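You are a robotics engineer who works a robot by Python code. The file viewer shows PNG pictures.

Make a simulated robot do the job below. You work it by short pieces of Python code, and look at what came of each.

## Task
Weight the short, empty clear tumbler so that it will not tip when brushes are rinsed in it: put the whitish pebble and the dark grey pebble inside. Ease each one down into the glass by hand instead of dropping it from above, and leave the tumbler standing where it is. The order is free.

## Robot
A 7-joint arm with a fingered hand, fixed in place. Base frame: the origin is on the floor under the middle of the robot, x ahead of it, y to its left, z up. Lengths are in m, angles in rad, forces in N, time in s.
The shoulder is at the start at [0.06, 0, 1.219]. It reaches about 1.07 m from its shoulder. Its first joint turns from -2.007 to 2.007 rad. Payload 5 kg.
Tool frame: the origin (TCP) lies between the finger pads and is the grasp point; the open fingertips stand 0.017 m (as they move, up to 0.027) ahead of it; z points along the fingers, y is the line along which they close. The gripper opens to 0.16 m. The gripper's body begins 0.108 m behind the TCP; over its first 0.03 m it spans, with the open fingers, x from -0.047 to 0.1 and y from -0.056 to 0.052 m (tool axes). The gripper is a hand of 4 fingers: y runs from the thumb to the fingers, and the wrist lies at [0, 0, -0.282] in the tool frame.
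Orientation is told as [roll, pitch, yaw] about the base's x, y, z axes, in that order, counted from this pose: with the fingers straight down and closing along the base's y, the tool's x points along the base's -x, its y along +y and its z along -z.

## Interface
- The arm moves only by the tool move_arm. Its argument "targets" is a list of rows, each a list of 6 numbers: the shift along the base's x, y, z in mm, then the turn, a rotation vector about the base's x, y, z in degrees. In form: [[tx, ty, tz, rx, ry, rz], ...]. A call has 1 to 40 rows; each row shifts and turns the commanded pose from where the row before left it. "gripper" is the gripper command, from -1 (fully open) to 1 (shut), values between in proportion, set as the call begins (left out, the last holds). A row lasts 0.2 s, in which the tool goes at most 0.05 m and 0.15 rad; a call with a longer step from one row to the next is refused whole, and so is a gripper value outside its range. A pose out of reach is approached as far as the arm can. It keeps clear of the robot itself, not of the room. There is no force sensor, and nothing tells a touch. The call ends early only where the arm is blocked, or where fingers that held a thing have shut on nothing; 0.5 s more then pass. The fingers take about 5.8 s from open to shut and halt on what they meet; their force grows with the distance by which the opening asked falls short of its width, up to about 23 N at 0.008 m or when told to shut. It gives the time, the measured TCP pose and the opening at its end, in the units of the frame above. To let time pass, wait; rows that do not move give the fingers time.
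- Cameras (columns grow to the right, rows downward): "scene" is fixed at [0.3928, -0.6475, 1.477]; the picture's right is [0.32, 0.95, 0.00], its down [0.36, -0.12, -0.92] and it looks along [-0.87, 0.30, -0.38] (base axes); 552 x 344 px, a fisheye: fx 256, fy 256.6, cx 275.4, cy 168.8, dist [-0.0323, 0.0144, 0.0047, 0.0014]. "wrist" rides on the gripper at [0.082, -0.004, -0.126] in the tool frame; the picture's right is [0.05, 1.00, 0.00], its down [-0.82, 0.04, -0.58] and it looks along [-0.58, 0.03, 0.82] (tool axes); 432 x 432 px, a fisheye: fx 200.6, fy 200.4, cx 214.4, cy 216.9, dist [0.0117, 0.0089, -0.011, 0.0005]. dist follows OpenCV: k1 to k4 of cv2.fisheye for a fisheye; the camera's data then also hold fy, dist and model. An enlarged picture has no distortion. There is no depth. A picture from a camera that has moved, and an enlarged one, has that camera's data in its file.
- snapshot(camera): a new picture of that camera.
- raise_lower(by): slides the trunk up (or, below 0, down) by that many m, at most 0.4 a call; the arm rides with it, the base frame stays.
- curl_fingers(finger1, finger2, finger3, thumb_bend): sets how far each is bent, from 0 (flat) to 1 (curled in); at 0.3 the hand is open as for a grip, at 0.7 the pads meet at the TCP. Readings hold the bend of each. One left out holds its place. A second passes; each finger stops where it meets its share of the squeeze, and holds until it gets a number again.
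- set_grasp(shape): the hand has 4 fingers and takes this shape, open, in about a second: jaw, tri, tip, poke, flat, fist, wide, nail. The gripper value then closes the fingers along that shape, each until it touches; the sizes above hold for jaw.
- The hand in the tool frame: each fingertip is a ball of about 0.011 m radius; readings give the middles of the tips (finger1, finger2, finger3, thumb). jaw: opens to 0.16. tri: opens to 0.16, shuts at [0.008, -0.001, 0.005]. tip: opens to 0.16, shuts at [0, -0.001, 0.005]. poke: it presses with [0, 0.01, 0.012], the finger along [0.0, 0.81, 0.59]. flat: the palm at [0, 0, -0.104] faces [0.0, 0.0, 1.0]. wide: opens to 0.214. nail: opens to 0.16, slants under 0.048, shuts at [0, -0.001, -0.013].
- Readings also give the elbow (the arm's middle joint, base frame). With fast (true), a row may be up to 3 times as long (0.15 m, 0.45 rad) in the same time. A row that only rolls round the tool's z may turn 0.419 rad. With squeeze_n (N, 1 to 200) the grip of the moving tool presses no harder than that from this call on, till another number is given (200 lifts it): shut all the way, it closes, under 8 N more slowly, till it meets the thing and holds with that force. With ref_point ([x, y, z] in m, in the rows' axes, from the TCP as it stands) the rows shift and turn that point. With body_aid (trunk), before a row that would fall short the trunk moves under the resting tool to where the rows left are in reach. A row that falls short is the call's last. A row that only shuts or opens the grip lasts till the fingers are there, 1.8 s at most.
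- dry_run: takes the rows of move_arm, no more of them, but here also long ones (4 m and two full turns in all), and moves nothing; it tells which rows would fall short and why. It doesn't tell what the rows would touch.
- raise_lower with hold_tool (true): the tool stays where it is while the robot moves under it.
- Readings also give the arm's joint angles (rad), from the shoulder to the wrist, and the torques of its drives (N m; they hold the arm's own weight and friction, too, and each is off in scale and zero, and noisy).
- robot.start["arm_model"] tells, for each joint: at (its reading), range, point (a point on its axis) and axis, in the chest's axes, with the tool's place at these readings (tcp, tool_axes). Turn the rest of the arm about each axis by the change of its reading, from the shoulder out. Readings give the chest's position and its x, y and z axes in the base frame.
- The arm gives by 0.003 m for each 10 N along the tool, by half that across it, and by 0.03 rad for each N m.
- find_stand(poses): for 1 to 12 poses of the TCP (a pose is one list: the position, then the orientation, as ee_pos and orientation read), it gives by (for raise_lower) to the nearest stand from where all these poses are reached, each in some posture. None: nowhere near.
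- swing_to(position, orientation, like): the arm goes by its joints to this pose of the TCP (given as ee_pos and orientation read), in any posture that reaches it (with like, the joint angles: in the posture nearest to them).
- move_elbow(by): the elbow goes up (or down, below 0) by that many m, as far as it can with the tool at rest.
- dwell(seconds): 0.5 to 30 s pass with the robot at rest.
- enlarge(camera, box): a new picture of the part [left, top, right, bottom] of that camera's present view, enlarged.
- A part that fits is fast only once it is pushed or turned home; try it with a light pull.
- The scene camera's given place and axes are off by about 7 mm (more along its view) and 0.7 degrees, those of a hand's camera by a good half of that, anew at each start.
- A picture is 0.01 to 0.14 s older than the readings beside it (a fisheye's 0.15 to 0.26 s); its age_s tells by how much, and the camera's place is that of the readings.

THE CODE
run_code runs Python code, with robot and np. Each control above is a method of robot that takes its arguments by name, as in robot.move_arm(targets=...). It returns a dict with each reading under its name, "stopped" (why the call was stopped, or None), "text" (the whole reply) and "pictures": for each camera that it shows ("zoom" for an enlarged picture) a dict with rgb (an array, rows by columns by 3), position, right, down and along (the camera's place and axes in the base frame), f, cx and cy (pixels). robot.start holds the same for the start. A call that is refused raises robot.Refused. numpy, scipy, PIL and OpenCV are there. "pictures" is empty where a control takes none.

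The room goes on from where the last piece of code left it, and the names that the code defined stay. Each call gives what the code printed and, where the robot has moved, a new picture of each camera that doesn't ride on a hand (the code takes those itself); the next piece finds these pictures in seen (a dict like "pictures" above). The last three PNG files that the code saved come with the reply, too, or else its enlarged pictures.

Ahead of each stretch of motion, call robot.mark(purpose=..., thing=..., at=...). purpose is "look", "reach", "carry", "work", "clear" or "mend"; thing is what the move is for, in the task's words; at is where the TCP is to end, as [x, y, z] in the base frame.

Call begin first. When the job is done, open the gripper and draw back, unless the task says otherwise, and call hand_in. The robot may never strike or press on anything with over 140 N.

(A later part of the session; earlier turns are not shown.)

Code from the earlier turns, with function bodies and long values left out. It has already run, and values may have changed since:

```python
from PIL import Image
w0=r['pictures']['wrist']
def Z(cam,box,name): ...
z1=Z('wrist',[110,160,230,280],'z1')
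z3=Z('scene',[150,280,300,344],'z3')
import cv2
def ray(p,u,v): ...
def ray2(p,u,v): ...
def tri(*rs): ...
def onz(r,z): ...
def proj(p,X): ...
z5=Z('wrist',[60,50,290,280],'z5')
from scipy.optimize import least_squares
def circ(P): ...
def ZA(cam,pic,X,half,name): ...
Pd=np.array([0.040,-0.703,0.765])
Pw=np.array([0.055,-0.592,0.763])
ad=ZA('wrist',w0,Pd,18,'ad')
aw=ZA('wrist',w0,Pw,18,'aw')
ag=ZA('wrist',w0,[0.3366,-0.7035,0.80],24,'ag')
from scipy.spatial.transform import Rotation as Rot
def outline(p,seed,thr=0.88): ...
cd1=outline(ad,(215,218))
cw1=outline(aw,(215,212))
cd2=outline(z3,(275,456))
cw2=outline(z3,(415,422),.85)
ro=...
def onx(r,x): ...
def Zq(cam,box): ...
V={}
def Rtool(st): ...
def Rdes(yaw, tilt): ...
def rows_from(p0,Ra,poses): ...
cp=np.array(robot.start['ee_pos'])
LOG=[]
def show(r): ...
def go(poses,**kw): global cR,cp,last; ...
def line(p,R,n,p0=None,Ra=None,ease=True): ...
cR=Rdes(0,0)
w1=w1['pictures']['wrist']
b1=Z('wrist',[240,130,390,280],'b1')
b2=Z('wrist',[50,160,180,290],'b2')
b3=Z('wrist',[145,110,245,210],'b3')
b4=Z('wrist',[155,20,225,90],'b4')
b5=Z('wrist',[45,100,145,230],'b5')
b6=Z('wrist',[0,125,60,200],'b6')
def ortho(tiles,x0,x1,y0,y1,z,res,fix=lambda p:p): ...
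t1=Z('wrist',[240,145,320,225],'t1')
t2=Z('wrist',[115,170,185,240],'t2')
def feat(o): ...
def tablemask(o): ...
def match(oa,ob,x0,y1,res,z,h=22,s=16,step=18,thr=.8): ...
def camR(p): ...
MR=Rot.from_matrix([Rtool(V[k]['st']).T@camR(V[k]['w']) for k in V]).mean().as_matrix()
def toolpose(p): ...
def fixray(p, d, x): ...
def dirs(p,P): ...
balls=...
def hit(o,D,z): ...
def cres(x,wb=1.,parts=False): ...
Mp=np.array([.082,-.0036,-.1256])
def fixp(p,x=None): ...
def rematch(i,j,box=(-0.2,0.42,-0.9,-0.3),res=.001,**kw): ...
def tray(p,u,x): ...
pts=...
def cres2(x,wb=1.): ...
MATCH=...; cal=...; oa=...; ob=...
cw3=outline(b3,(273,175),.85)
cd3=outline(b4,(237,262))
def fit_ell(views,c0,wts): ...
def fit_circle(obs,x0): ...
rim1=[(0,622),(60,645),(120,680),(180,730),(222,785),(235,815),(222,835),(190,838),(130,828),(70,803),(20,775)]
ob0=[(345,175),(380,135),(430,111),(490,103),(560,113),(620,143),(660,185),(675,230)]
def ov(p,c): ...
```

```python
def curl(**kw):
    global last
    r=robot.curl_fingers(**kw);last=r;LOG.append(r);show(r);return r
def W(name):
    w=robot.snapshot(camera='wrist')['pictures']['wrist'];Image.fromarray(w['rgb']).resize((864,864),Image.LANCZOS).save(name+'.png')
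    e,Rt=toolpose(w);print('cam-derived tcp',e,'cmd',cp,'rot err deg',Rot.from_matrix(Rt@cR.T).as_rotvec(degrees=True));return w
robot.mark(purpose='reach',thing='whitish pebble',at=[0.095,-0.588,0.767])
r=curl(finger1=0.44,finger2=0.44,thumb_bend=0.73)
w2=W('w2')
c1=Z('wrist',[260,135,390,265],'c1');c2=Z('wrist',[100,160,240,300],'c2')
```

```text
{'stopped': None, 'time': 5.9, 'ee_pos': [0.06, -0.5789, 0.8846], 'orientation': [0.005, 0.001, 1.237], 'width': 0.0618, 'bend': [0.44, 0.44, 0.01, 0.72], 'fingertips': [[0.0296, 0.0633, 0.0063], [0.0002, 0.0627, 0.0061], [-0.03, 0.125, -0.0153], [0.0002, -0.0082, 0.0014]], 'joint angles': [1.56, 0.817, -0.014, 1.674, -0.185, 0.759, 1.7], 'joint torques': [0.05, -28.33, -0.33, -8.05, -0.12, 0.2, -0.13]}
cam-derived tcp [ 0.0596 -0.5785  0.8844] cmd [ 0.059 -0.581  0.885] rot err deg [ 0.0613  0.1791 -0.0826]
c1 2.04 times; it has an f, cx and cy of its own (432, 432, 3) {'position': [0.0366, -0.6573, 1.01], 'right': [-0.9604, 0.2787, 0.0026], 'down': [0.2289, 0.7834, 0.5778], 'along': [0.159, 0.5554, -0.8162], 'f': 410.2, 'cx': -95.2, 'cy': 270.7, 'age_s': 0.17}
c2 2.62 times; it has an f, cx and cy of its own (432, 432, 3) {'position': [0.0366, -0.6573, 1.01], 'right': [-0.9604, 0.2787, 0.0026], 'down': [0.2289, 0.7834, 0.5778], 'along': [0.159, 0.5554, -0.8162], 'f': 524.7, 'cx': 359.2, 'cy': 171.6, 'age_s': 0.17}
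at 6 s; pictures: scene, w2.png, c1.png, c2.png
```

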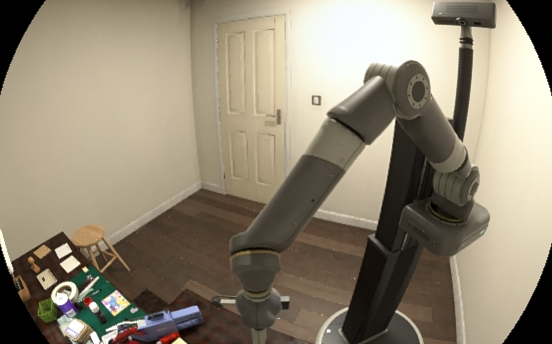

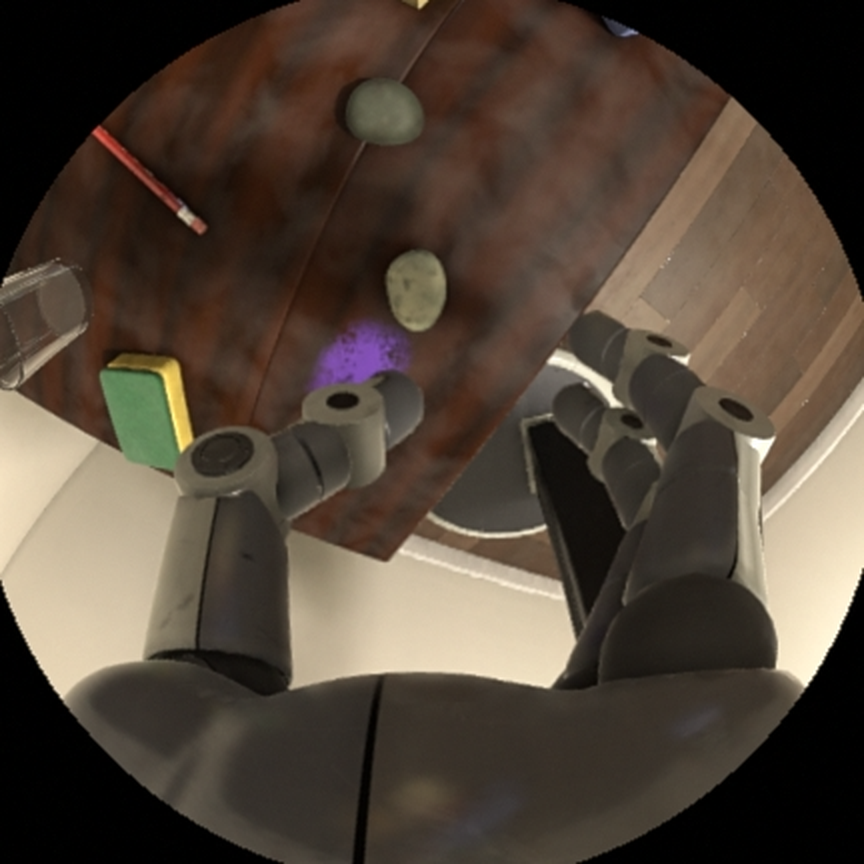

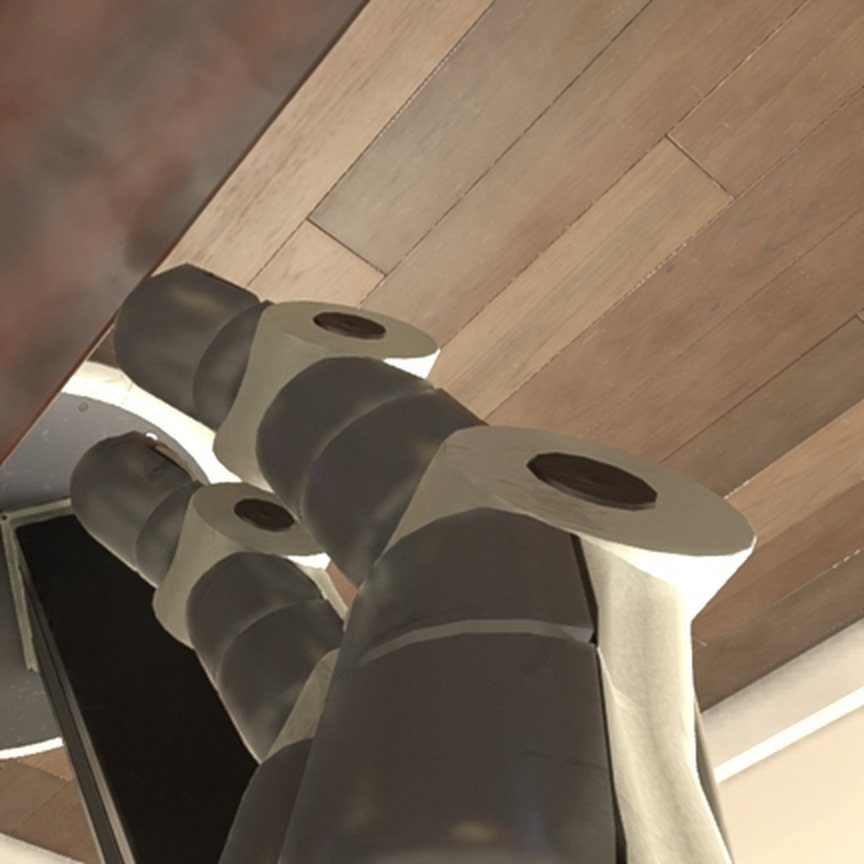

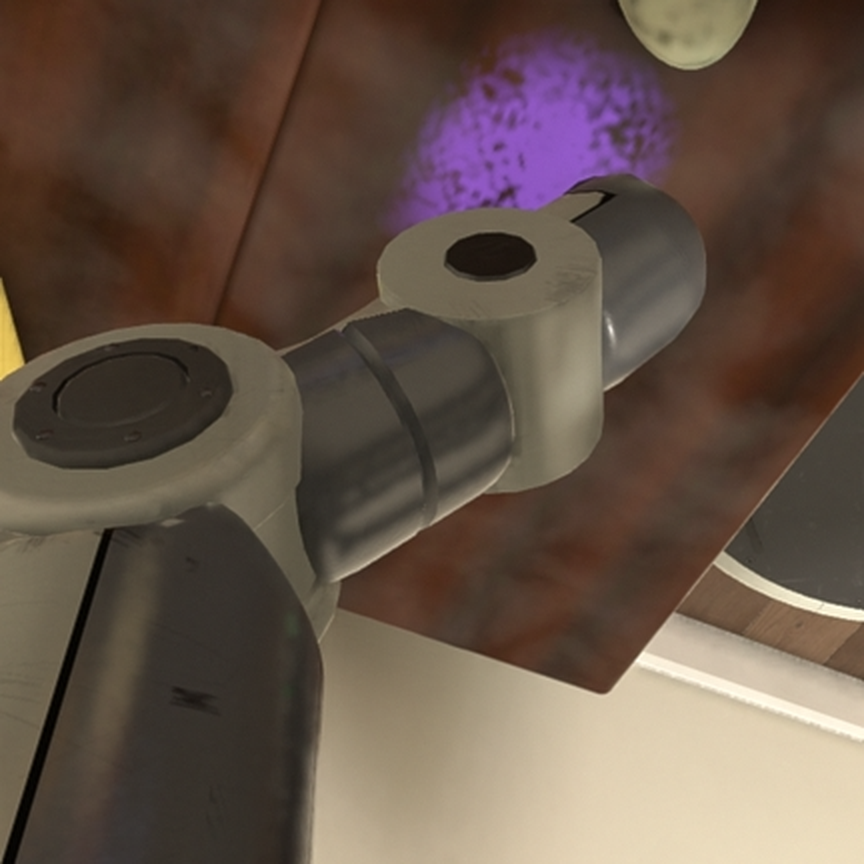

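```python
for n,p,q,x in [('f j1',c1,(593,478),.0425),('f j2',c1,(350,323),.0415),('f2 j2',c1,(264,513),.0115),('t j1',c2,(124,394),.016),('t j2',c2,(490,255),.014)]:
    print(n,onx(tray(p,q,cal),x))
V[2]=dict(st=last,w=w2,tiles=[Zq('wrist',b) for b in ([0,125,60,200],[100,40,200,140],[200,30,320,150],[130,190,250,290],[290,60,400,170],[170,0,250,50],[45,100,145,230],[155,20,225,90],[145,110,245,210],[340,100,430,230],[290,110,360,190])]+[c1],hand=[c1,c2])
V[0]['tiles']=[z5]+V[0]['tiles']
f0=ortho([w0]+V[0]['tiles'],-1.6,0.2,-0.9,0.7,0,.003,fixp);f2=ortho([w2]+V[2]['tiles'],-1.6,0.2,-0.9,0.7,0,.003,fixp)
Image.fromarray(np.hstack([f0,f2])).save('o.png')
```

```text
f j1 [ 0.0425  0.0734 -0.0569]
f j2 [ 0.0415  0.0738 -0.0149]
f2 j2 [ 0.0115  0.0735 -0.0159]
t j1 [ 0.016  -0.0492 -0.0501]
t j2 [ 0.014  -0.023  -0.0197]
at 6 s; pictures: o.png
```

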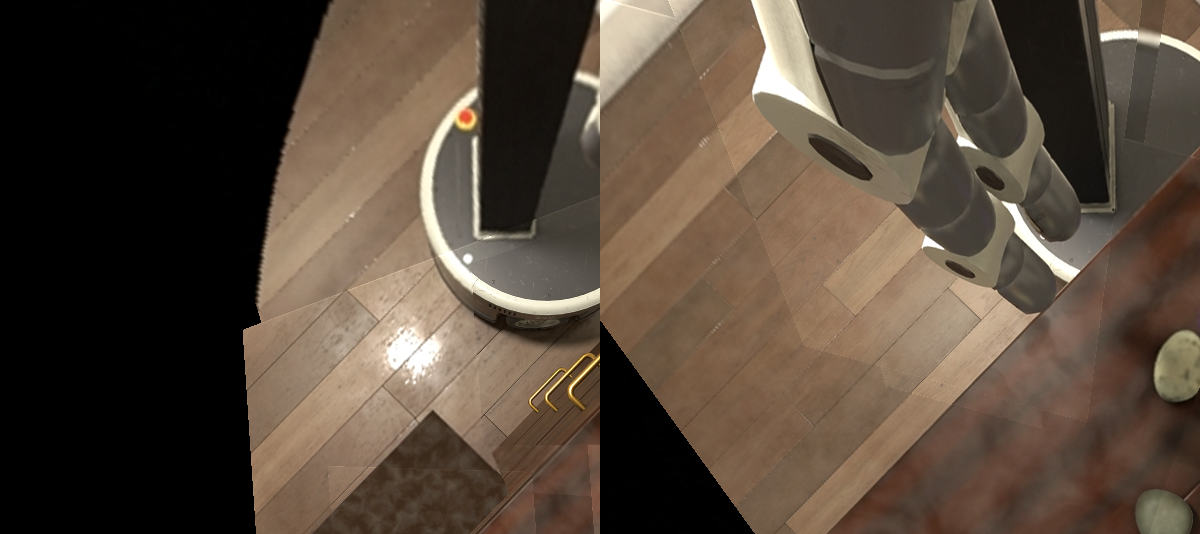

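```python
gw=np.array([0.012,0.0295,0.003]);Pw=np.array([0.063,-0.590,0.7590]);Rw=Rdes(73,-6.5)
tw=Pw-Rw@gw;print(tw)
robot.mark(purpose='reach',thing='whitish pebble',at=tw.tolist())
r=go(line(tw+[0,0,0.024],Rw,6))
import time;time.sleep(0.6)
w3=W('w3')
def tiles(): return [Zq('wrist',b) for b in ([0,125,60,200],[40,40,200,200],[200,20,360,180],[120,170,290,340],[40,190,160,310],[150,0,270,100],[140,90,290,240])]
V[3]=dict(st=last,w=w3,tiles=tiles())
d1=Z('wrist',[170,110,330,270],'d1')
```

```text
[ 0.0949 -0.5872  0.7586]
{'stopped': None, 'time': 7.4, 'ee_pos': [0.0961, -0.5829, 0.7823], 'orientation': [0.115, -0.003, 1.272], 'width': 0.0612, 'bend': [0.44, 0.44, 0.01, 0.72], 'fingertips': [[0.0296, 0.0633, 0.0063], [0.0002, 0.0627, 0.0061], [-0.03, 0.125, -0.0153], [-0.0007, -0.0065, 0.0006]], 'joint angles': [1.381, 1.058, -0.11, 1.529, -0.194, 0.707, 1.833], 'joint torques': [-0.15, -30.85, -2.43, -7.36, -0.17, 0.03, 0.03]}
cam-derived tcp [ 0.0963 -0.5837  0.7803] cmd [ 0.0949 -0.5872  0.7826] rot err deg [ 0.1942 -0.0163 -0.1949]
d1 2.21 times; it has an f, cx and cy of its own (432, 432, 3) {'position': [0.089, -0.6677, 0.9044], 'right': [-0.963, 0.2447, 0.1129], 'down': [0.2637, 0.7698, 0.5814], 'along': [0.0553, 0.5896, -0.8058], 'f': 442.7, 'cx': 110.5, 'cy': 296.8, 'age_s': 0.187}
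at 7 s; pictures: scene, w3.png, d1.png
```

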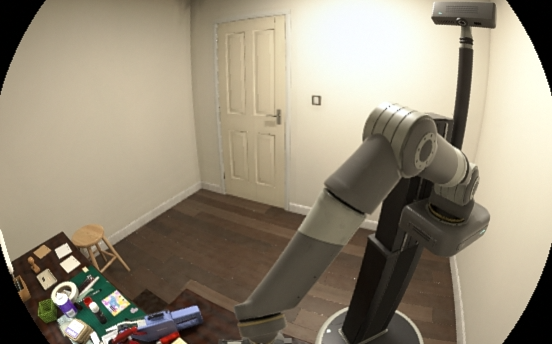

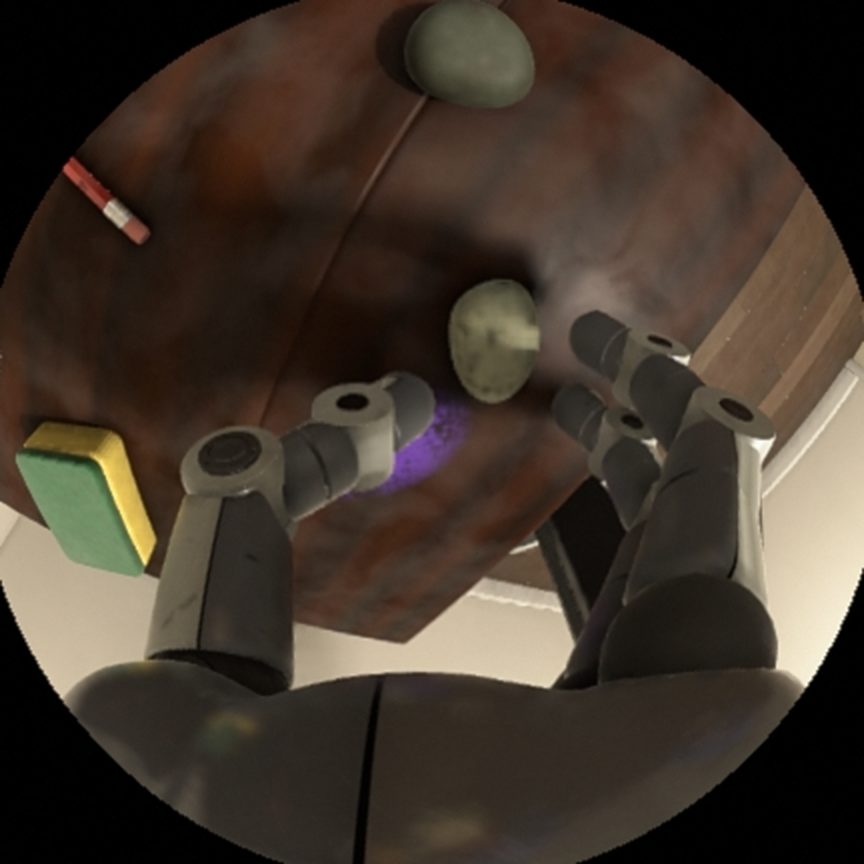

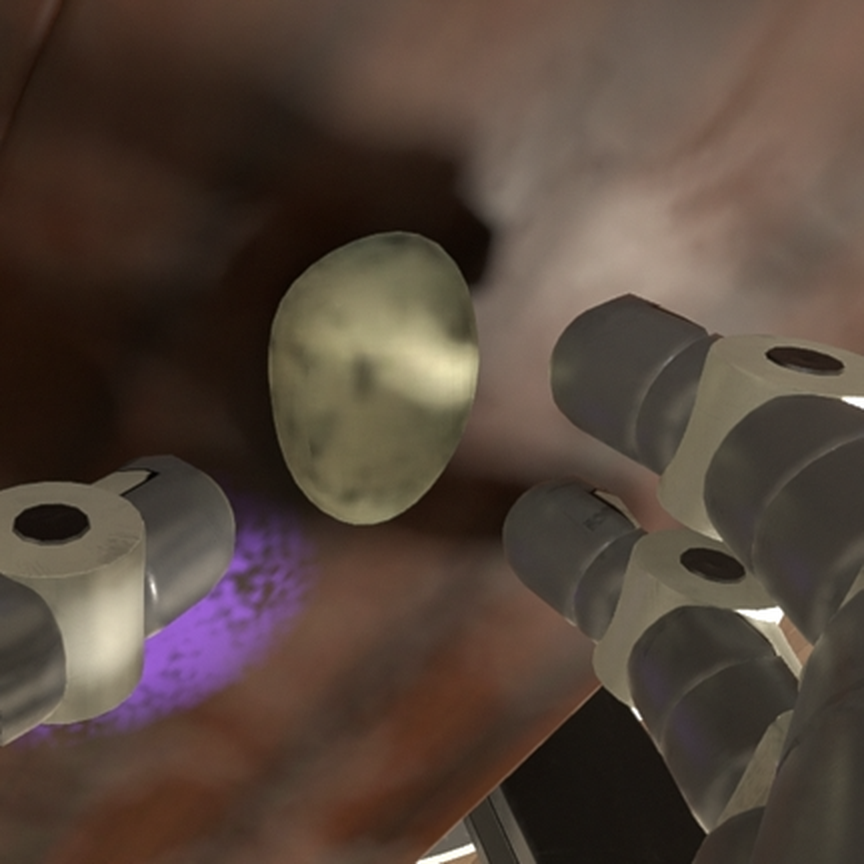

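```python
V[0]['cmd']=np.array(robot.start['ee_pos']);V[1]['cmd']=np.array([0.059,-0.581,0.885]);V[2]['cmd']=V[1]['cmd'];V[3]['cmd']=cp.copy()
for k in V: V[k]['E'],V[k]['R']=toolpose(V[k]['w'])
off=np.zeros(3)
def campose(E,R,x): return E+R@(Mp+x[:3]),R@Rot.from_rotvec(x[3:6]).as_matrix()@MR
def fv(p,k):
    o,C=campose(V[k]['E'],V[k]['R'],cal);q=dict(p);q['position']=o;q['right'],q['down'],q['along']=C.T;return q
def ft(p):
    o,C=campose(np.zeros(3),np.eye(3),cal);q=dict(p);q['position']=o;q['right'],q['down'],q['along']=C.T;return q
def cdir(p,u): return camR(p).T@ray2(p,*u)[1]
def rematch(i,j,box=(-0.15,0.5,-0.95,-0.33),res=.001,**kw):
    z=cal[6];oa=ortho(V[i]['tiles'],*box,z,res,lambda p:fv(p,i));ob=ortho(V[j]['tiles'],*box,z,res,lambda p:fv(p,j))
    M=match(oa,ob,box[0],box[3],res,z,**kw)
    if len(M)==0: return (i,j,np.zeros((0,2,3)))
    for k,v in enumerate((i,j)):
        q=fv(V[v]['w'],v);M[:,k]=dirs(q,M[:,k])@camR(q)
    return (i,j,M)
balls+=[(c1,[(113,335),(120,305),(143,283),(120,362)],[.03,.063,.0062],.011),(c1,[(70,492),(77,462),(100,441),(78,518)],[0,.063,.0062],.011),
 (d1,[(200,475),(225,495),(236,530),(228,568)],[0,-.0065,.0006],.013)]
BD=[(np.array([cdir(p,u) for u in q]),np.array(c),r) for p,q,c,r in balls]
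caps=[(cdir(t1,(653,249)),cdir(t1,(510,662))),(cdir(c1,(350,323)),cdir(c1,(264,513)))]
EXTRA=[]
def BA(wb=1.,keep=True):
    global cal,off
    K=list(V);n=len(K)
    P0={k:toolpose(V[k]['w']) for k in K}
    def unpack(x): return {k:(x[10+6*i:13+6*i],Rot.from_rotvec(x[13+6*i:16+6*i]).as_matrix()@P0[k][1]) for i,k in enumerate(K)}
    def res(x):
        T=unpack(x);C={k:campose(*T[k],x) for k in K};out=[];a=[]
        for i,j,M in MATCH:
            if len(M)==0: continue
            Da,Db=M[:,0]@C[i][1].T,M[:,1]@C[j][1].T
            a.append((hit(C[i][0],Da,x[6])-hit(C[j][0],Db,x[6]))[:,:2].ravel()*(V[0]['cmd'][2]+.125-.747)/(C[0][0][2]-x[6]))
        res.a=a;out.append(np.concatenate(a)/.001)
        o,Cm=campose(np.zeros(3),np.eye(3),x)
        res.b=[np.linalg.norm(np.cross(D@Cm.T,c-o),axis=1)-r for D,c,r in BD];out.append(wb*np.concatenate(res.b)/.0015)
        for da,db in caps: out.append(wb*(onx((o,Cm@da),.0415)-onx((o,Cm@db),.0115))[1:]/.0007)
        for k in K:
            out+=[(T[k][0]-P0[k][0])/.001,Rot.from_matrix(T[k][1]@P0[k][1].T).as_rotvec()/.0015,(T[k][0]-V[k]['st']['ee_pos'])/.001,Rot.from_matrix(T[k][1]@Rtool(V[k]['st']).T).as_rotvec()/.0015,(T[k][0]-V[k]['cmd']-x[7:10])/.001]
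        out+=[x[:3]/.003,x[3:6]/.005]
        for f in EXTRA: out.append(f(x,T,C))
        return np.concatenate(out)
    x0=np.concatenate([cal,off]+[np.r_[V[k]['E'],Rot.from_matrix(V[k]['R']@P0[k][1].T).as_rotvec()] for k in K])
    s=least_squares(res,x0,loss='soft_l1',f_scale=1.5,x_scale=.001);res(s.x)
    print('cal',s.x[:7],'sd',np.sqrt(np.diag(np.linalg.inv(s.jac.T@s.jac)))[:7],'off',s.x[7:10],'med mm',[(len(a)//2,round(1000*float(np.median(abs(a))),2)) for a in res.a])
    T=unpack(s.x)
    print('last view',T[K[-1]][0],'over table',T[K[-1]][0][2]-s.x[6])
    if keep:
        cal=s.x[:7];off=s.x[7:10]
        for k in K: V[k]['E'],V[k]['R']=T[k]
MATCH=[rematch(i,j,s=8,thr=.85) for i,j in((0,1),(0,2),(1,2),(0,3),(2,3))];BA()
MATCH=[rematch(i,j,s=4,thr=.88) for i,j in((0,1),(0,2),(1,2),(0,3),(2,3))];BA(0,False);BA()
cw4=outline(d1,(187,190),.85)
ew=fit_ell([(fv(d1,3),cw4),(fv(b3,1),cw3),(fv(aw,0),cw1)],Pw,[8,8])
print('in tool',V[3]['R'].T@(ew[:3]-V[3]['E']))
for a_,b_,c_ in [((508,325),(353,482),(360,372)),((517,477),(507,521),(349,497)),((476,398),(415,527),(320,438))]:
    print(tri(ray2(fv(b3,1),*a_),ray2(fv(aw,0),*b_),ray2(fv(d1,3),*c_)))
Image.fromarray(ov(d1,cw4)).save('ov.png')
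```

```text
cal [-0.005   0.0028  0.0029 -0.0005 -0.002  -0.0013  0.7461] sd [0.0003 0.0004 0.0006 0.001  0.0008 0.0033 0.001 ] off [ 0.001   0.0022 -0.0008] med mm [(171, 0.15), (148, 0.17), (184, 0.08), (60, 0.18), (52, 0.27)]
last view [ 0.0969 -0.5843  0.7831] over table 0.037005622876886246
cal [-0.0037  0.0034 -0.0016  0.0002 -0.0021  0.0008  0.7498] sd [0.0011 0.0012 0.003  0.0011 0.0009 0.0046 0.0032] off [ 0.001   0.0022 -0.0008] med mm [(145, 0.14), (128, 0.16), (170, 0.06), (45, 0.18), (36, 0.17)]
last view [ 0.0967 -0.5842  0.7828] over table 0.033001958244152196
cal [-0.005   0.0028  0.0029 -0.0001 -0.0019 -0.0017  0.7462] sd [0.0003 0.0004 0.0006 0.001  0.0008 0.0033 0.001 ] off [ 0.001   0.0022 -0.0008] med mm [(145, 0.14), (128, 0.16), (170, 0.06), (45, 0.17), (36, 0.17)]
last view [ 0.0969 -0.5844  0.7832] over table 0.036983781312245445
c [ 0.0575 -0.602   0.7674] dia [0.075  0.0281 0.1725] yaw 60.07017294482899 off [-0.0003  0.0006  0.0001  0.0003  0.0007 -0.0001] rms 0.00556926385303401
in tool [0.0285 0.0305 0.0192]
(array([ 0.0645, -0.5998,  0.7701]), [0.0004, 0.0002, 0.0004])
(array([ 0.0703, -0.5768,  0.7696]), [0.0001, 0.0001, 0.0])
(array([ 0.0727, -0.5904,  0.7696]), [0.0003, 0.0006, 0.0009])
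at 7 s; pictures: ov.png
```

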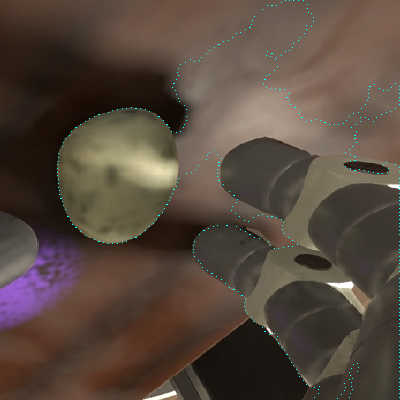

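```python
from scipy.interpolate import splprep,splev
def man(q,n=100):
    q=np.array(q+[q[0]],float);t,_=splprep(q.T,s=0,per=1);return (np.array(splev(np.linspace(0,1,n),t)).T+.5)/2-.5
cw4=man([(400,231),(435,241),(463,275),(476,320),(478,365),(468,420),(445,470),(410,508),(370,524),(330,516),(298,487),(278,435),(269,370),(277,312),(305,270),(350,243)])
ew=fit_ell([(fv(d1,3),cw4),(fv(b3,1),cw3),(fv(aw,0),cw1)],Pw,[8,8])
print('in tool',V[3]['R'].T@(ew[:3]-V[3]['E']))
d2=Z('wrist',[195,0,275,65],'d2');cd4=outline(d2,proj(fv(d2,3),[0.05,-0.703,0.76])[0])
ed=fit_ell([(fv(d2,3),cd4),(fv(b4,1),cd3),(fv(ad,0),cd1)],Pd,[8,8])
# plan view of pebble outline with planned fingertip places
Et=ew[:3]+[0,0,.001]-V[3]['R']@gw;print('true tcp target',Et,'shift',Et-V[3]['E'])
o=ortho([b3],0.0,0.13,-0.655,-0.525,ew[2],.0002,lambda p:fv(p,1)).copy()
for c,rr in zip(last['fingertips'],(.011,.011,.011,.013)):
    X=Et+V[3]['R']@np.array(c);print(X,'clear',X[2]-rr-cal[6]);cv2.circle(o,(int(X[0]/.0002),int((-0.525-X[1])/.0002)),int(rr/.0002),(0,255,255),1)
Image.fromarray(o).save('o.png');Image.fromarray(ov(d2,cd4)).save('ov.png')
```

```text
c [ 0.061  -0.5907  0.7574] dia [0.0534 0.037  0.0339] yaw 75.71033566845458 off [-0.0001 -0.     -0.      0.      0.      0.    ] rms 0.0004638387760991326
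in tool [0.0167 0.0294 0.0293]
d2 2.11 times; it has an f, cx and cy of its own (432, 432, 3) {'position': [0.089, -0.6677, 0.9044], 'right': [-0.963, 0.2447, 0.1129], 'down': [0.2637, 0.7698, 0.5814], 'along': [0.0553, 0.5896, -0.8058], 'f': 422.5, 'cx': 135.1, 'cy': 828.8, 'age_s': 0.187}
c [ 0.0468 -0.7022  0.7592] dia [0.0454 0.0391 0.0362] yaw 121.64215183574427 off [ 0.0001  0.      0.      0.     -0.      0.    ] rms 0.0005454522623936461
true tcp target [ 0.0929 -0.5879  0.7581] shift [-0.004  -0.0036 -0.0251]
[ 0.0234 -0.5976  0.7588] clear 0.0016134669096435905
[ 0.0326 -0.5696  0.759 ] clear 0.0018303972633517684
[-0.0154 -0.5234  0.7874] clear 0.030163907721328598
[ 0.0992 -0.5891  0.7568] clear -0.002455398982517343
at 7 s; pictures: d2.png, o.png, ov.png
```

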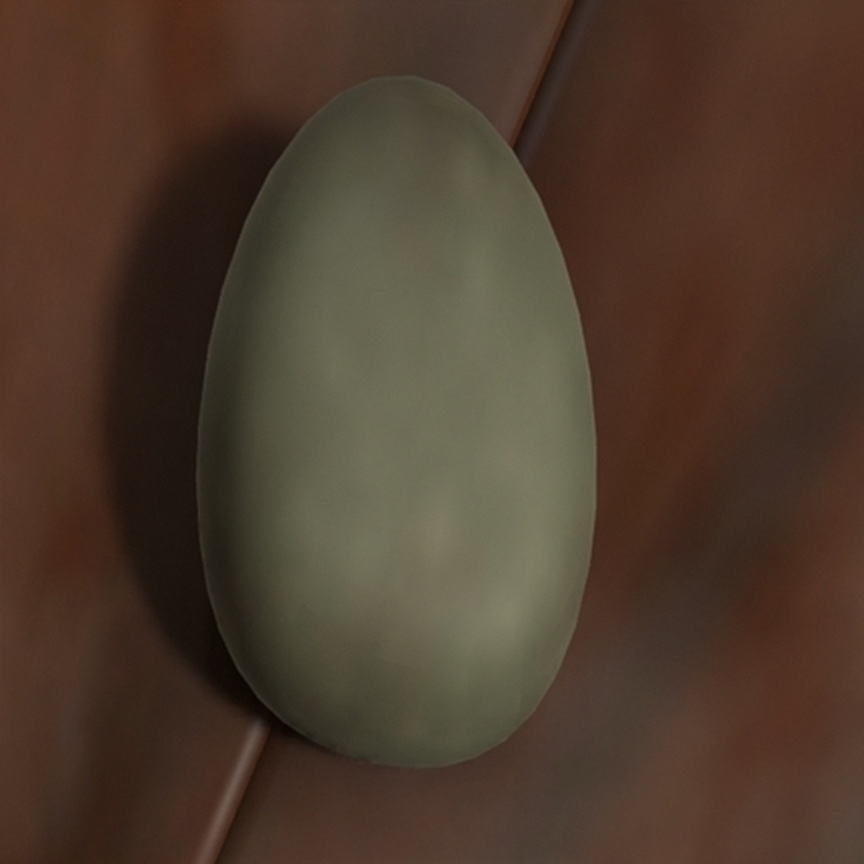

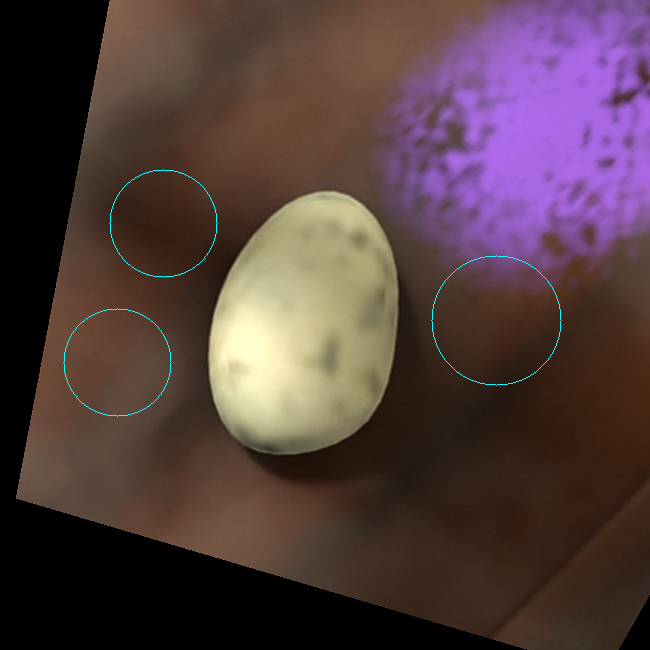

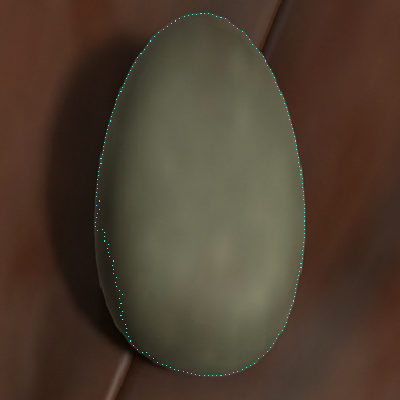

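```python
Rw=Rdes(73,-3.2)
Rtrue=Rw@cR.T@V[3]['R']
Et=ew[:3]-Rtrue@np.array([0.0125,0.0305,0.005])
Et[2]=cal[6]+0.011+0.0016-(Rtrue@np.array([0.015,0.063,0.0062]))[2]
for c,rr in zip(last['fingertips'],(.011,.011,.011,.013)):
    X=Et+Rtrue@np.array(c);print(X,'clear',round(X[2]-rr-cal[6],4))
tw=cp+(Et-V[3]['E']);print(tw)
robot.mark(purpose='reach',thing='whitish pebble',at=tw.tolist())
r=go(line(tw,Rw,3),squeeze_n=7)
w4=W('w4');V[4]=dict(st=last,w=w4,tiles=tiles(),cmd=cp.copy());V[4]['E'],V[4]['R']=Et,Rtrue
e1=Z('wrist',[180,120,330,270],'e1')
```

```text
[ 0.0246 -0.5974  0.7587] clear 0.0015
[ 0.0338 -0.5695  0.7589] clear 0.0017
[-0.0157 -0.5228  0.7838] clear 0.0266
[ 0.1004 -0.589   0.7606] clear 0.0014
[ 0.092  -0.5906  0.761 ]
{'stopped': None, 'time': 8.5, 'ee_pos': [0.0938, -0.5895, 0.7643], 'orientation': [0.053, -0.002, 1.273], 'width': 0.0594, 'bend': [0.44, 0.44, 0.01, 0.73], 'fingertips': [[0.0296, 0.0633, 0.0063], [0.0002, 0.0627, 0.0061], [-0.03, 0.125, -0.0153], [0.0004, -0.0052, -0.0009]], 'joint angles': [1.443, 1.091, -0.063, 1.515, -0.154, 0.648, 1.789], 'joint torques': [3.21, -25.5, -2.58, -5.94, -0.54, -0.28, -0.15]}
cam-derived tcp [ 0.0956 -0.5895  0.7631] cmd [ 0.092  -0.5906  0.761 ] rot err deg [ 0.0374 -0.1188 -0.0233]
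e1 2.39 times; it has an f, cx and cy of its own (432, 432, 3) {'position': [0.0815, -0.6711, 0.8882], 'right': [-0.9684, 0.2435, 0.0532], 'down': [0.2285, 0.7819, 0.5801], 'along': [0.0997, 0.5739, -0.8129], 'f': 480.0, 'cx': 90.7, 'cy': 285.4, 'age_s': 0.17}
at 8 s; pictures: scene, w4.png, e1.png
```

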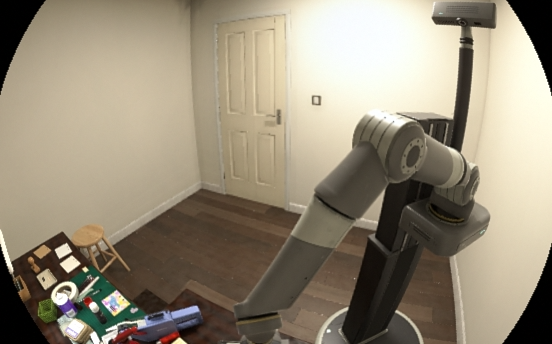

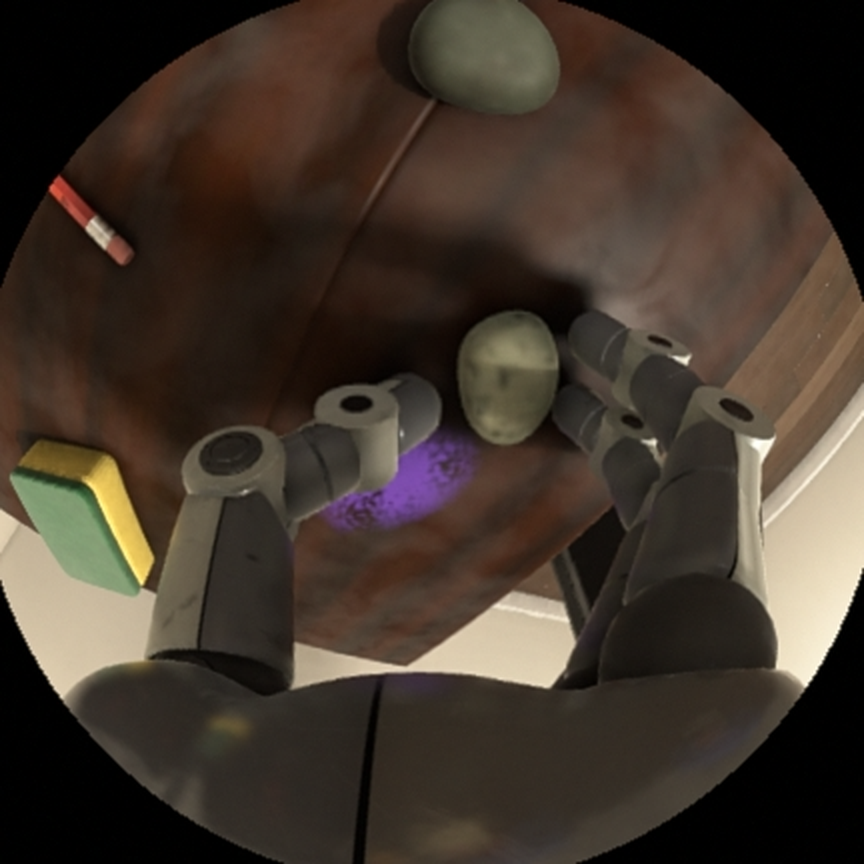

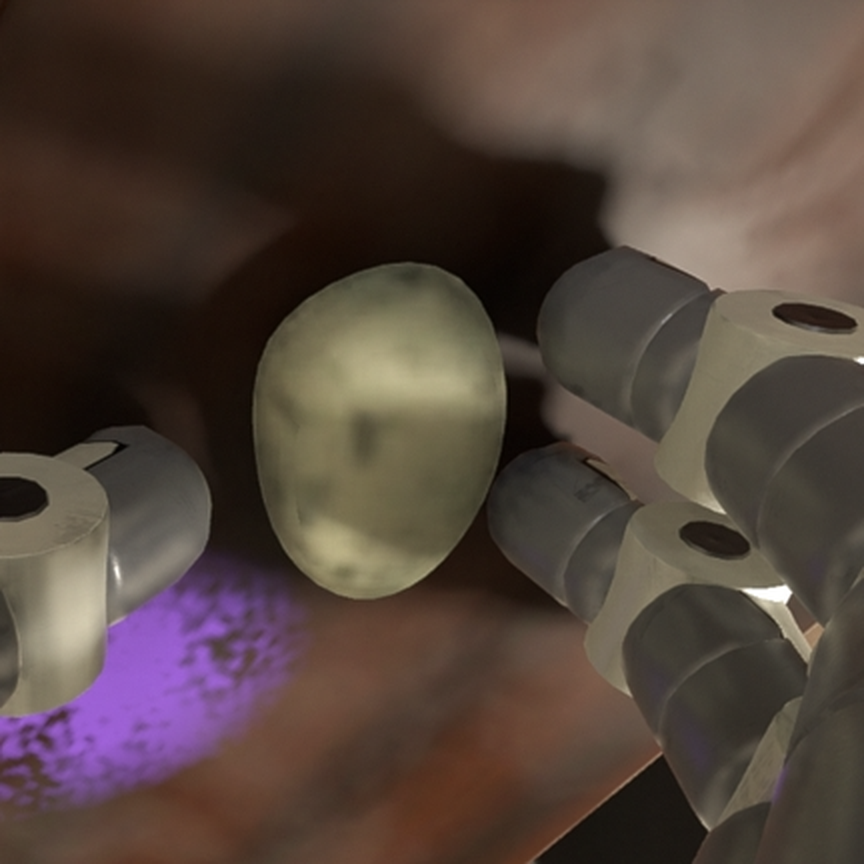

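```python
MATCH+=[rematch(i,4,s=6,thr=.88) for i in(0,2,3)];BA()
cw5=man([(412,262),(455,275),(485,312),(503,360),(506,410),(497,470),(470,530),(430,576),(372,599),(325,590),(288,556),(262,490),(253,415),(262,350),(298,304),(350,275)])
ew=fit_ell([(fv(e1,4),cw5),(fv(d1,3),cw4),(fv(b3,1),cw3),(fv(aw,0),cw1)],Pw,[8,8,8])
print('in tool',V[4]['R'].T@(ew[:3]-V[4]['E']))
for c,rr in zip(last['fingertips'],(.011,.011,.011,.013)):
    X=V[4]['E']+V[4]['R']@np.array(c);print(X,'clear',round(X[2]-rr-cal[6],4))
for k in V: print(k,V[k]['E']-V[k]['cmd'])
```

```text
cal [-0.005   0.0027  0.0029 -0.001  -0.0021 -0.0018  0.7464] sd [0.0003 0.0004 0.0006 0.001  0.0008 0.0032 0.0009] off [ 0.0013  0.002  -0.0001] med mm [(145, 0.15), (128, 0.17), (170, 0.07), (45, 0.14), (36, 0.16), (27, 0.16), (19, 0.19), (70, 0.19)]
last view [ 0.0946 -0.5896  0.7629] over table 0.016485007517735406
c [ 0.0609 -0.5907  0.7579] dia [0.037  0.0533 0.0349] yaw 166.1033096713433 off [ 0.0001 -0.     -0.      0.     -0.     -0.      0.      0.0001 -0.    ] rms 0.0004751487879004842
in tool [0.011  0.0316 0.0068]
[ 0.0252 -0.5992  0.7602] clear 0.0027
[ 0.0344 -0.5713  0.7604] clear 0.0029
[-0.0151 -0.5246  0.7853] clear 0.0279
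[ 0.0995 -0.5915  0.7635] clear 0.0041
0 [ 0.0007  0.0015 -0.0002]
1 [ 0.0003  0.0024 -0.001 ]
2 [ 0.0013  0.002  -0.0016]
3 [0.0019 0.0029 0.0008]
4 [0.0026 0.0011 0.0019]
at 8 s; pictures: none, as the robot has not moved
```

```python
r=curl(finger1=0.50,finger2=0.50,thumb_bend=0.785)
w5=W('w5');e2=Z('wrist',[180,120,330,270],'e2')
```

```text
{'stopped': None, 'time': 9.4, 'ee_pos': [0.0931, -0.5899, 0.7649], 'orientation': [0.056, 0.001, 1.273], 'width': 0.0529, 'bend': [0.47, 0.47, 0.01, 0.74], 'fingertips': [[0.0301, 0.0558, 0.0064], [-0.0004, 0.0562, 0.0052], [-0.03, 0.125, -0.0153], [-0.0001, -0.0047, -0.002]], 'joint angles': [1.442, 1.091, -0.066, 1.515, -0.155, 0.646, 1.792], 'joint torques': [1.69, -25.54, -1.47, -5.53, -0.42, -0.12, 0.02]}
cam-derived tcp [ 0.094  -0.5895  0.764 ] cmd [ 0.092  -0.5906  0.761 ] rot err deg [-0.0619  0.2545 -0.0147]
e2 2.39 times; it has an f, cx and cy of its own (432, 432, 3) {'position': [0.0807, -0.6709, 0.8894], 'right': [-0.9681, 0.2435, 0.0591], 'down': [0.2321, 0.7829, 0.5772], 'along': [0.0943, 0.5725, -0.8145], 'f': 480.0, 'cx': 90.7, 'cy': 285.4, 'age_s': 0.187}
at 10 s; pictures: scene, w5.png, e2.png
```

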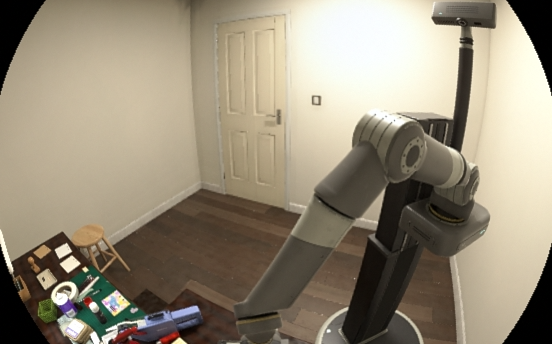

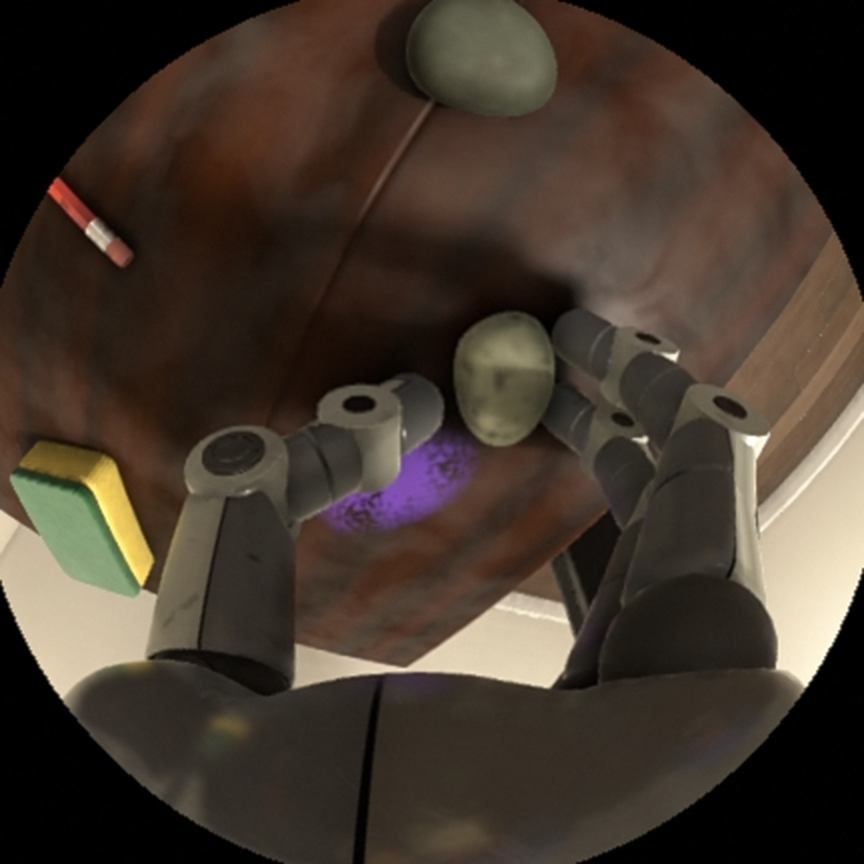

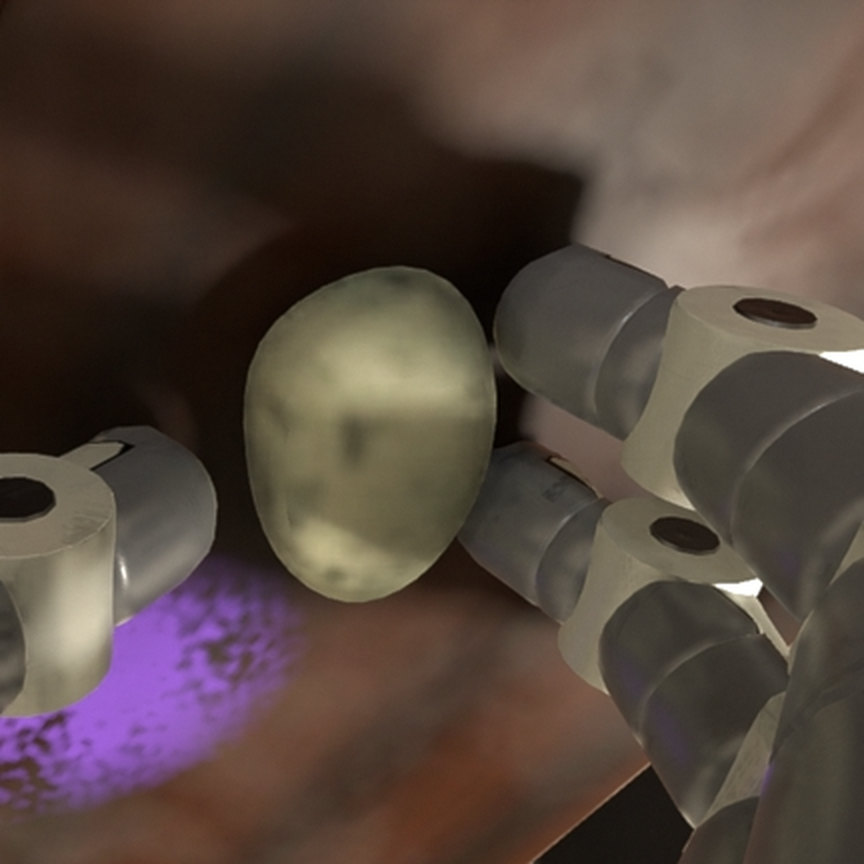

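```python
p=cp+[0,0,0.003]
r=go([(p,cR),(p,cR),(p,cR)])
w5=W('w5');e2=Z('wrist',[180,120,330,270],'e2')
```

```text
{'stopped': None, 'time': 10.7, 'ee_pos': [0.092, -0.5885, 0.765], 'orientation': [0.056, 0.001, 1.275], 'width': 0.0522, 'bend': [0.47, 0.5, 0.01, 0.74], 'fingertips': [[0.0298, 0.0562, 0.0067], [0.0002, 0.0525, 0.0058], [-0.03, 0.125, -0.0153], [-0.0005, -0.0042, -0.0003]], 'joint angles': [1.442, 1.089, -0.066, 1.517, -0.154, 0.648, 1.789], 'joint torques': [0.45, -28.68, -1.1, -6.24, -0.27, -0.12, -0.14]}
cam-derived tcp [ 0.0939 -0.5892  0.7649] cmd [ 0.092  -0.5906  0.764 ] rot err deg [0.0112 0.2015 0.081 ]
e2 2.39 times; it has an f, cx and cy of its own (432, 432, 3) {'position': [0.0806, -0.6708, 0.8901], 'right': [-0.9686, 0.2418, 0.0585], 'down': [0.2303, 0.7826, 0.5784], 'along': [0.0941, 0.5737, -0.8136], 'f': 480.0, 'cx': 90.7, 'cy': 285.4, 'age_s': 0.177}
at 11 s; pictures: scene, w5.png, e2.png
```

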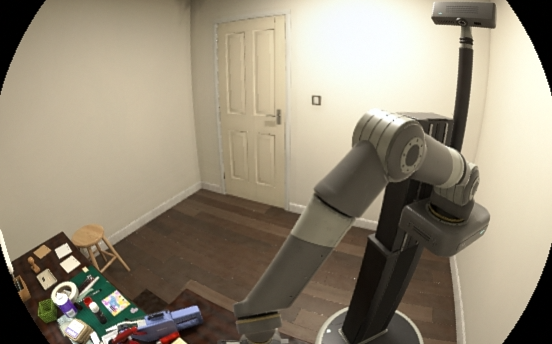

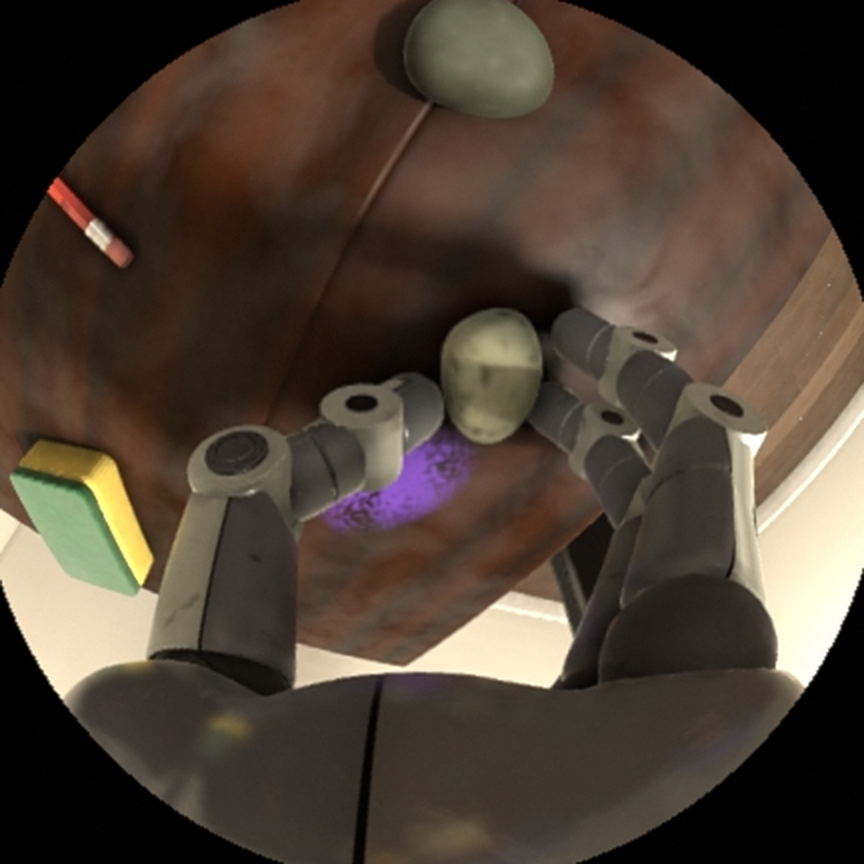

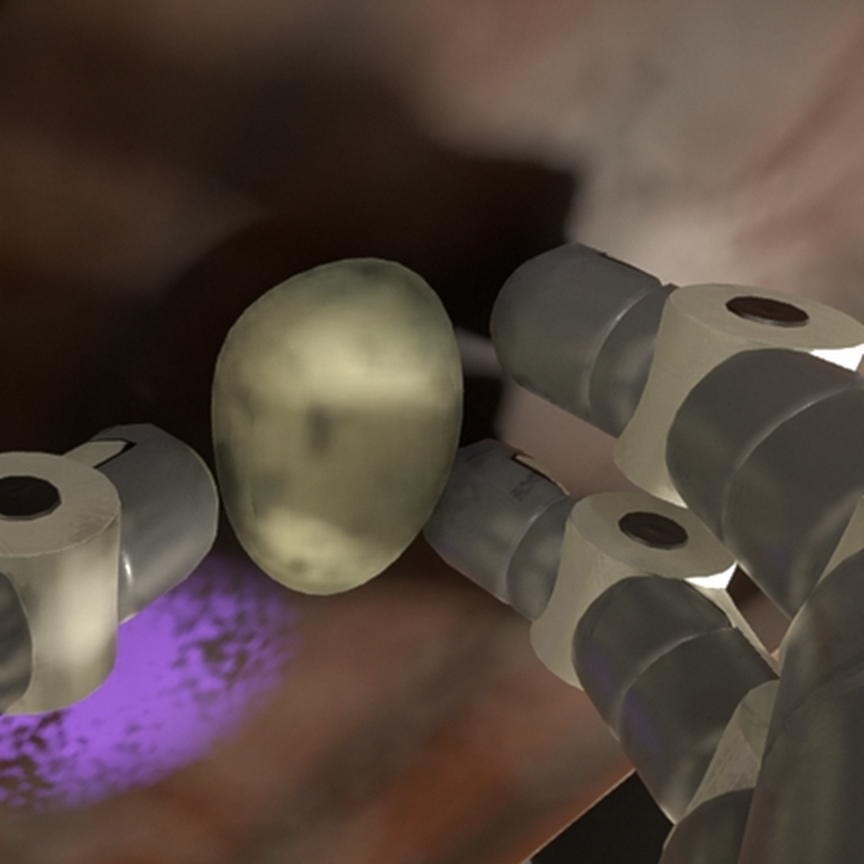

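```python
r=go([(cp+[0,0,0.0012],cR)])
r=curl(finger1=0.52,finger2=0.52,thumb_bend=0.785)
w5=W('w5');e2=Z('wrist',[180,120,330,270],'e2')
```

```text
{'stopped': None, 'time': 11.5, 'ee_pos': [0.0921, -0.5885, 0.7656], 'orientation': [0.056, -0.001, 1.275], 'width': 0.053, 'bend': [0.47, 0.5, 0.01, 0.74], 'fingertips': [[0.0298, 0.0562, 0.0067], [-0.0002, 0.0493, 0.0063], [-0.03, 0.125, -0.0153], [-0.0005, -0.0042, -0.0003]], 'joint angles': [1.443, 1.087, -0.066, 1.517, -0.154, 0.649, 1.785], 'joint torques': [0.84, -29.74, -1.03, -7.66, -0.21, 0.18, -0.2]}
{'stopped': None, 'time': 12.6, 'ee_pos': [0.0916, -0.5882, 0.7658], 'orientation': [0.061, -0.001, 1.273], 'width': 0.0428, 'bend': [0.51, 0.5, 0.01, 0.77], 'fingertips': [[0.03, 0.0487, 0.0069], [-0.0002, 0.0493, 0.0063], [-0.03, 0.125, -0.0153], [0.0003, 0.0011, -0.0024]], 'joint angles': [1.44, 1.087, -0.07, 1.518, -0.155, 0.649, 1.791], 'joint torques': [-1.06, -30.4, -0.4, -6.48, 0.18, -0.01, -0.04]}
cam-derived tcp [ 0.0929 -0.5898  0.7647] cmd [ 0.092  -0.5906  0.7652] rot err deg [ 0.0349  0.3509 -0.0448]
e2 2.39 times; it has an f, cx and cy of its own (432, 432, 3) {'position': [0.0798, -0.6714, 0.8899], 'right': [-0.9678, 0.2439, 0.0611], 'down': [0.2335, 0.7818, 0.5781], 'along': [0.0932, 0.5738, -0.8136], 'f': 480.0, 'cx': 90.7, 'cy': 285.4, 'age_s': 0.187}
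at 13 s; pictures: scene, w5.png, e2.png
```

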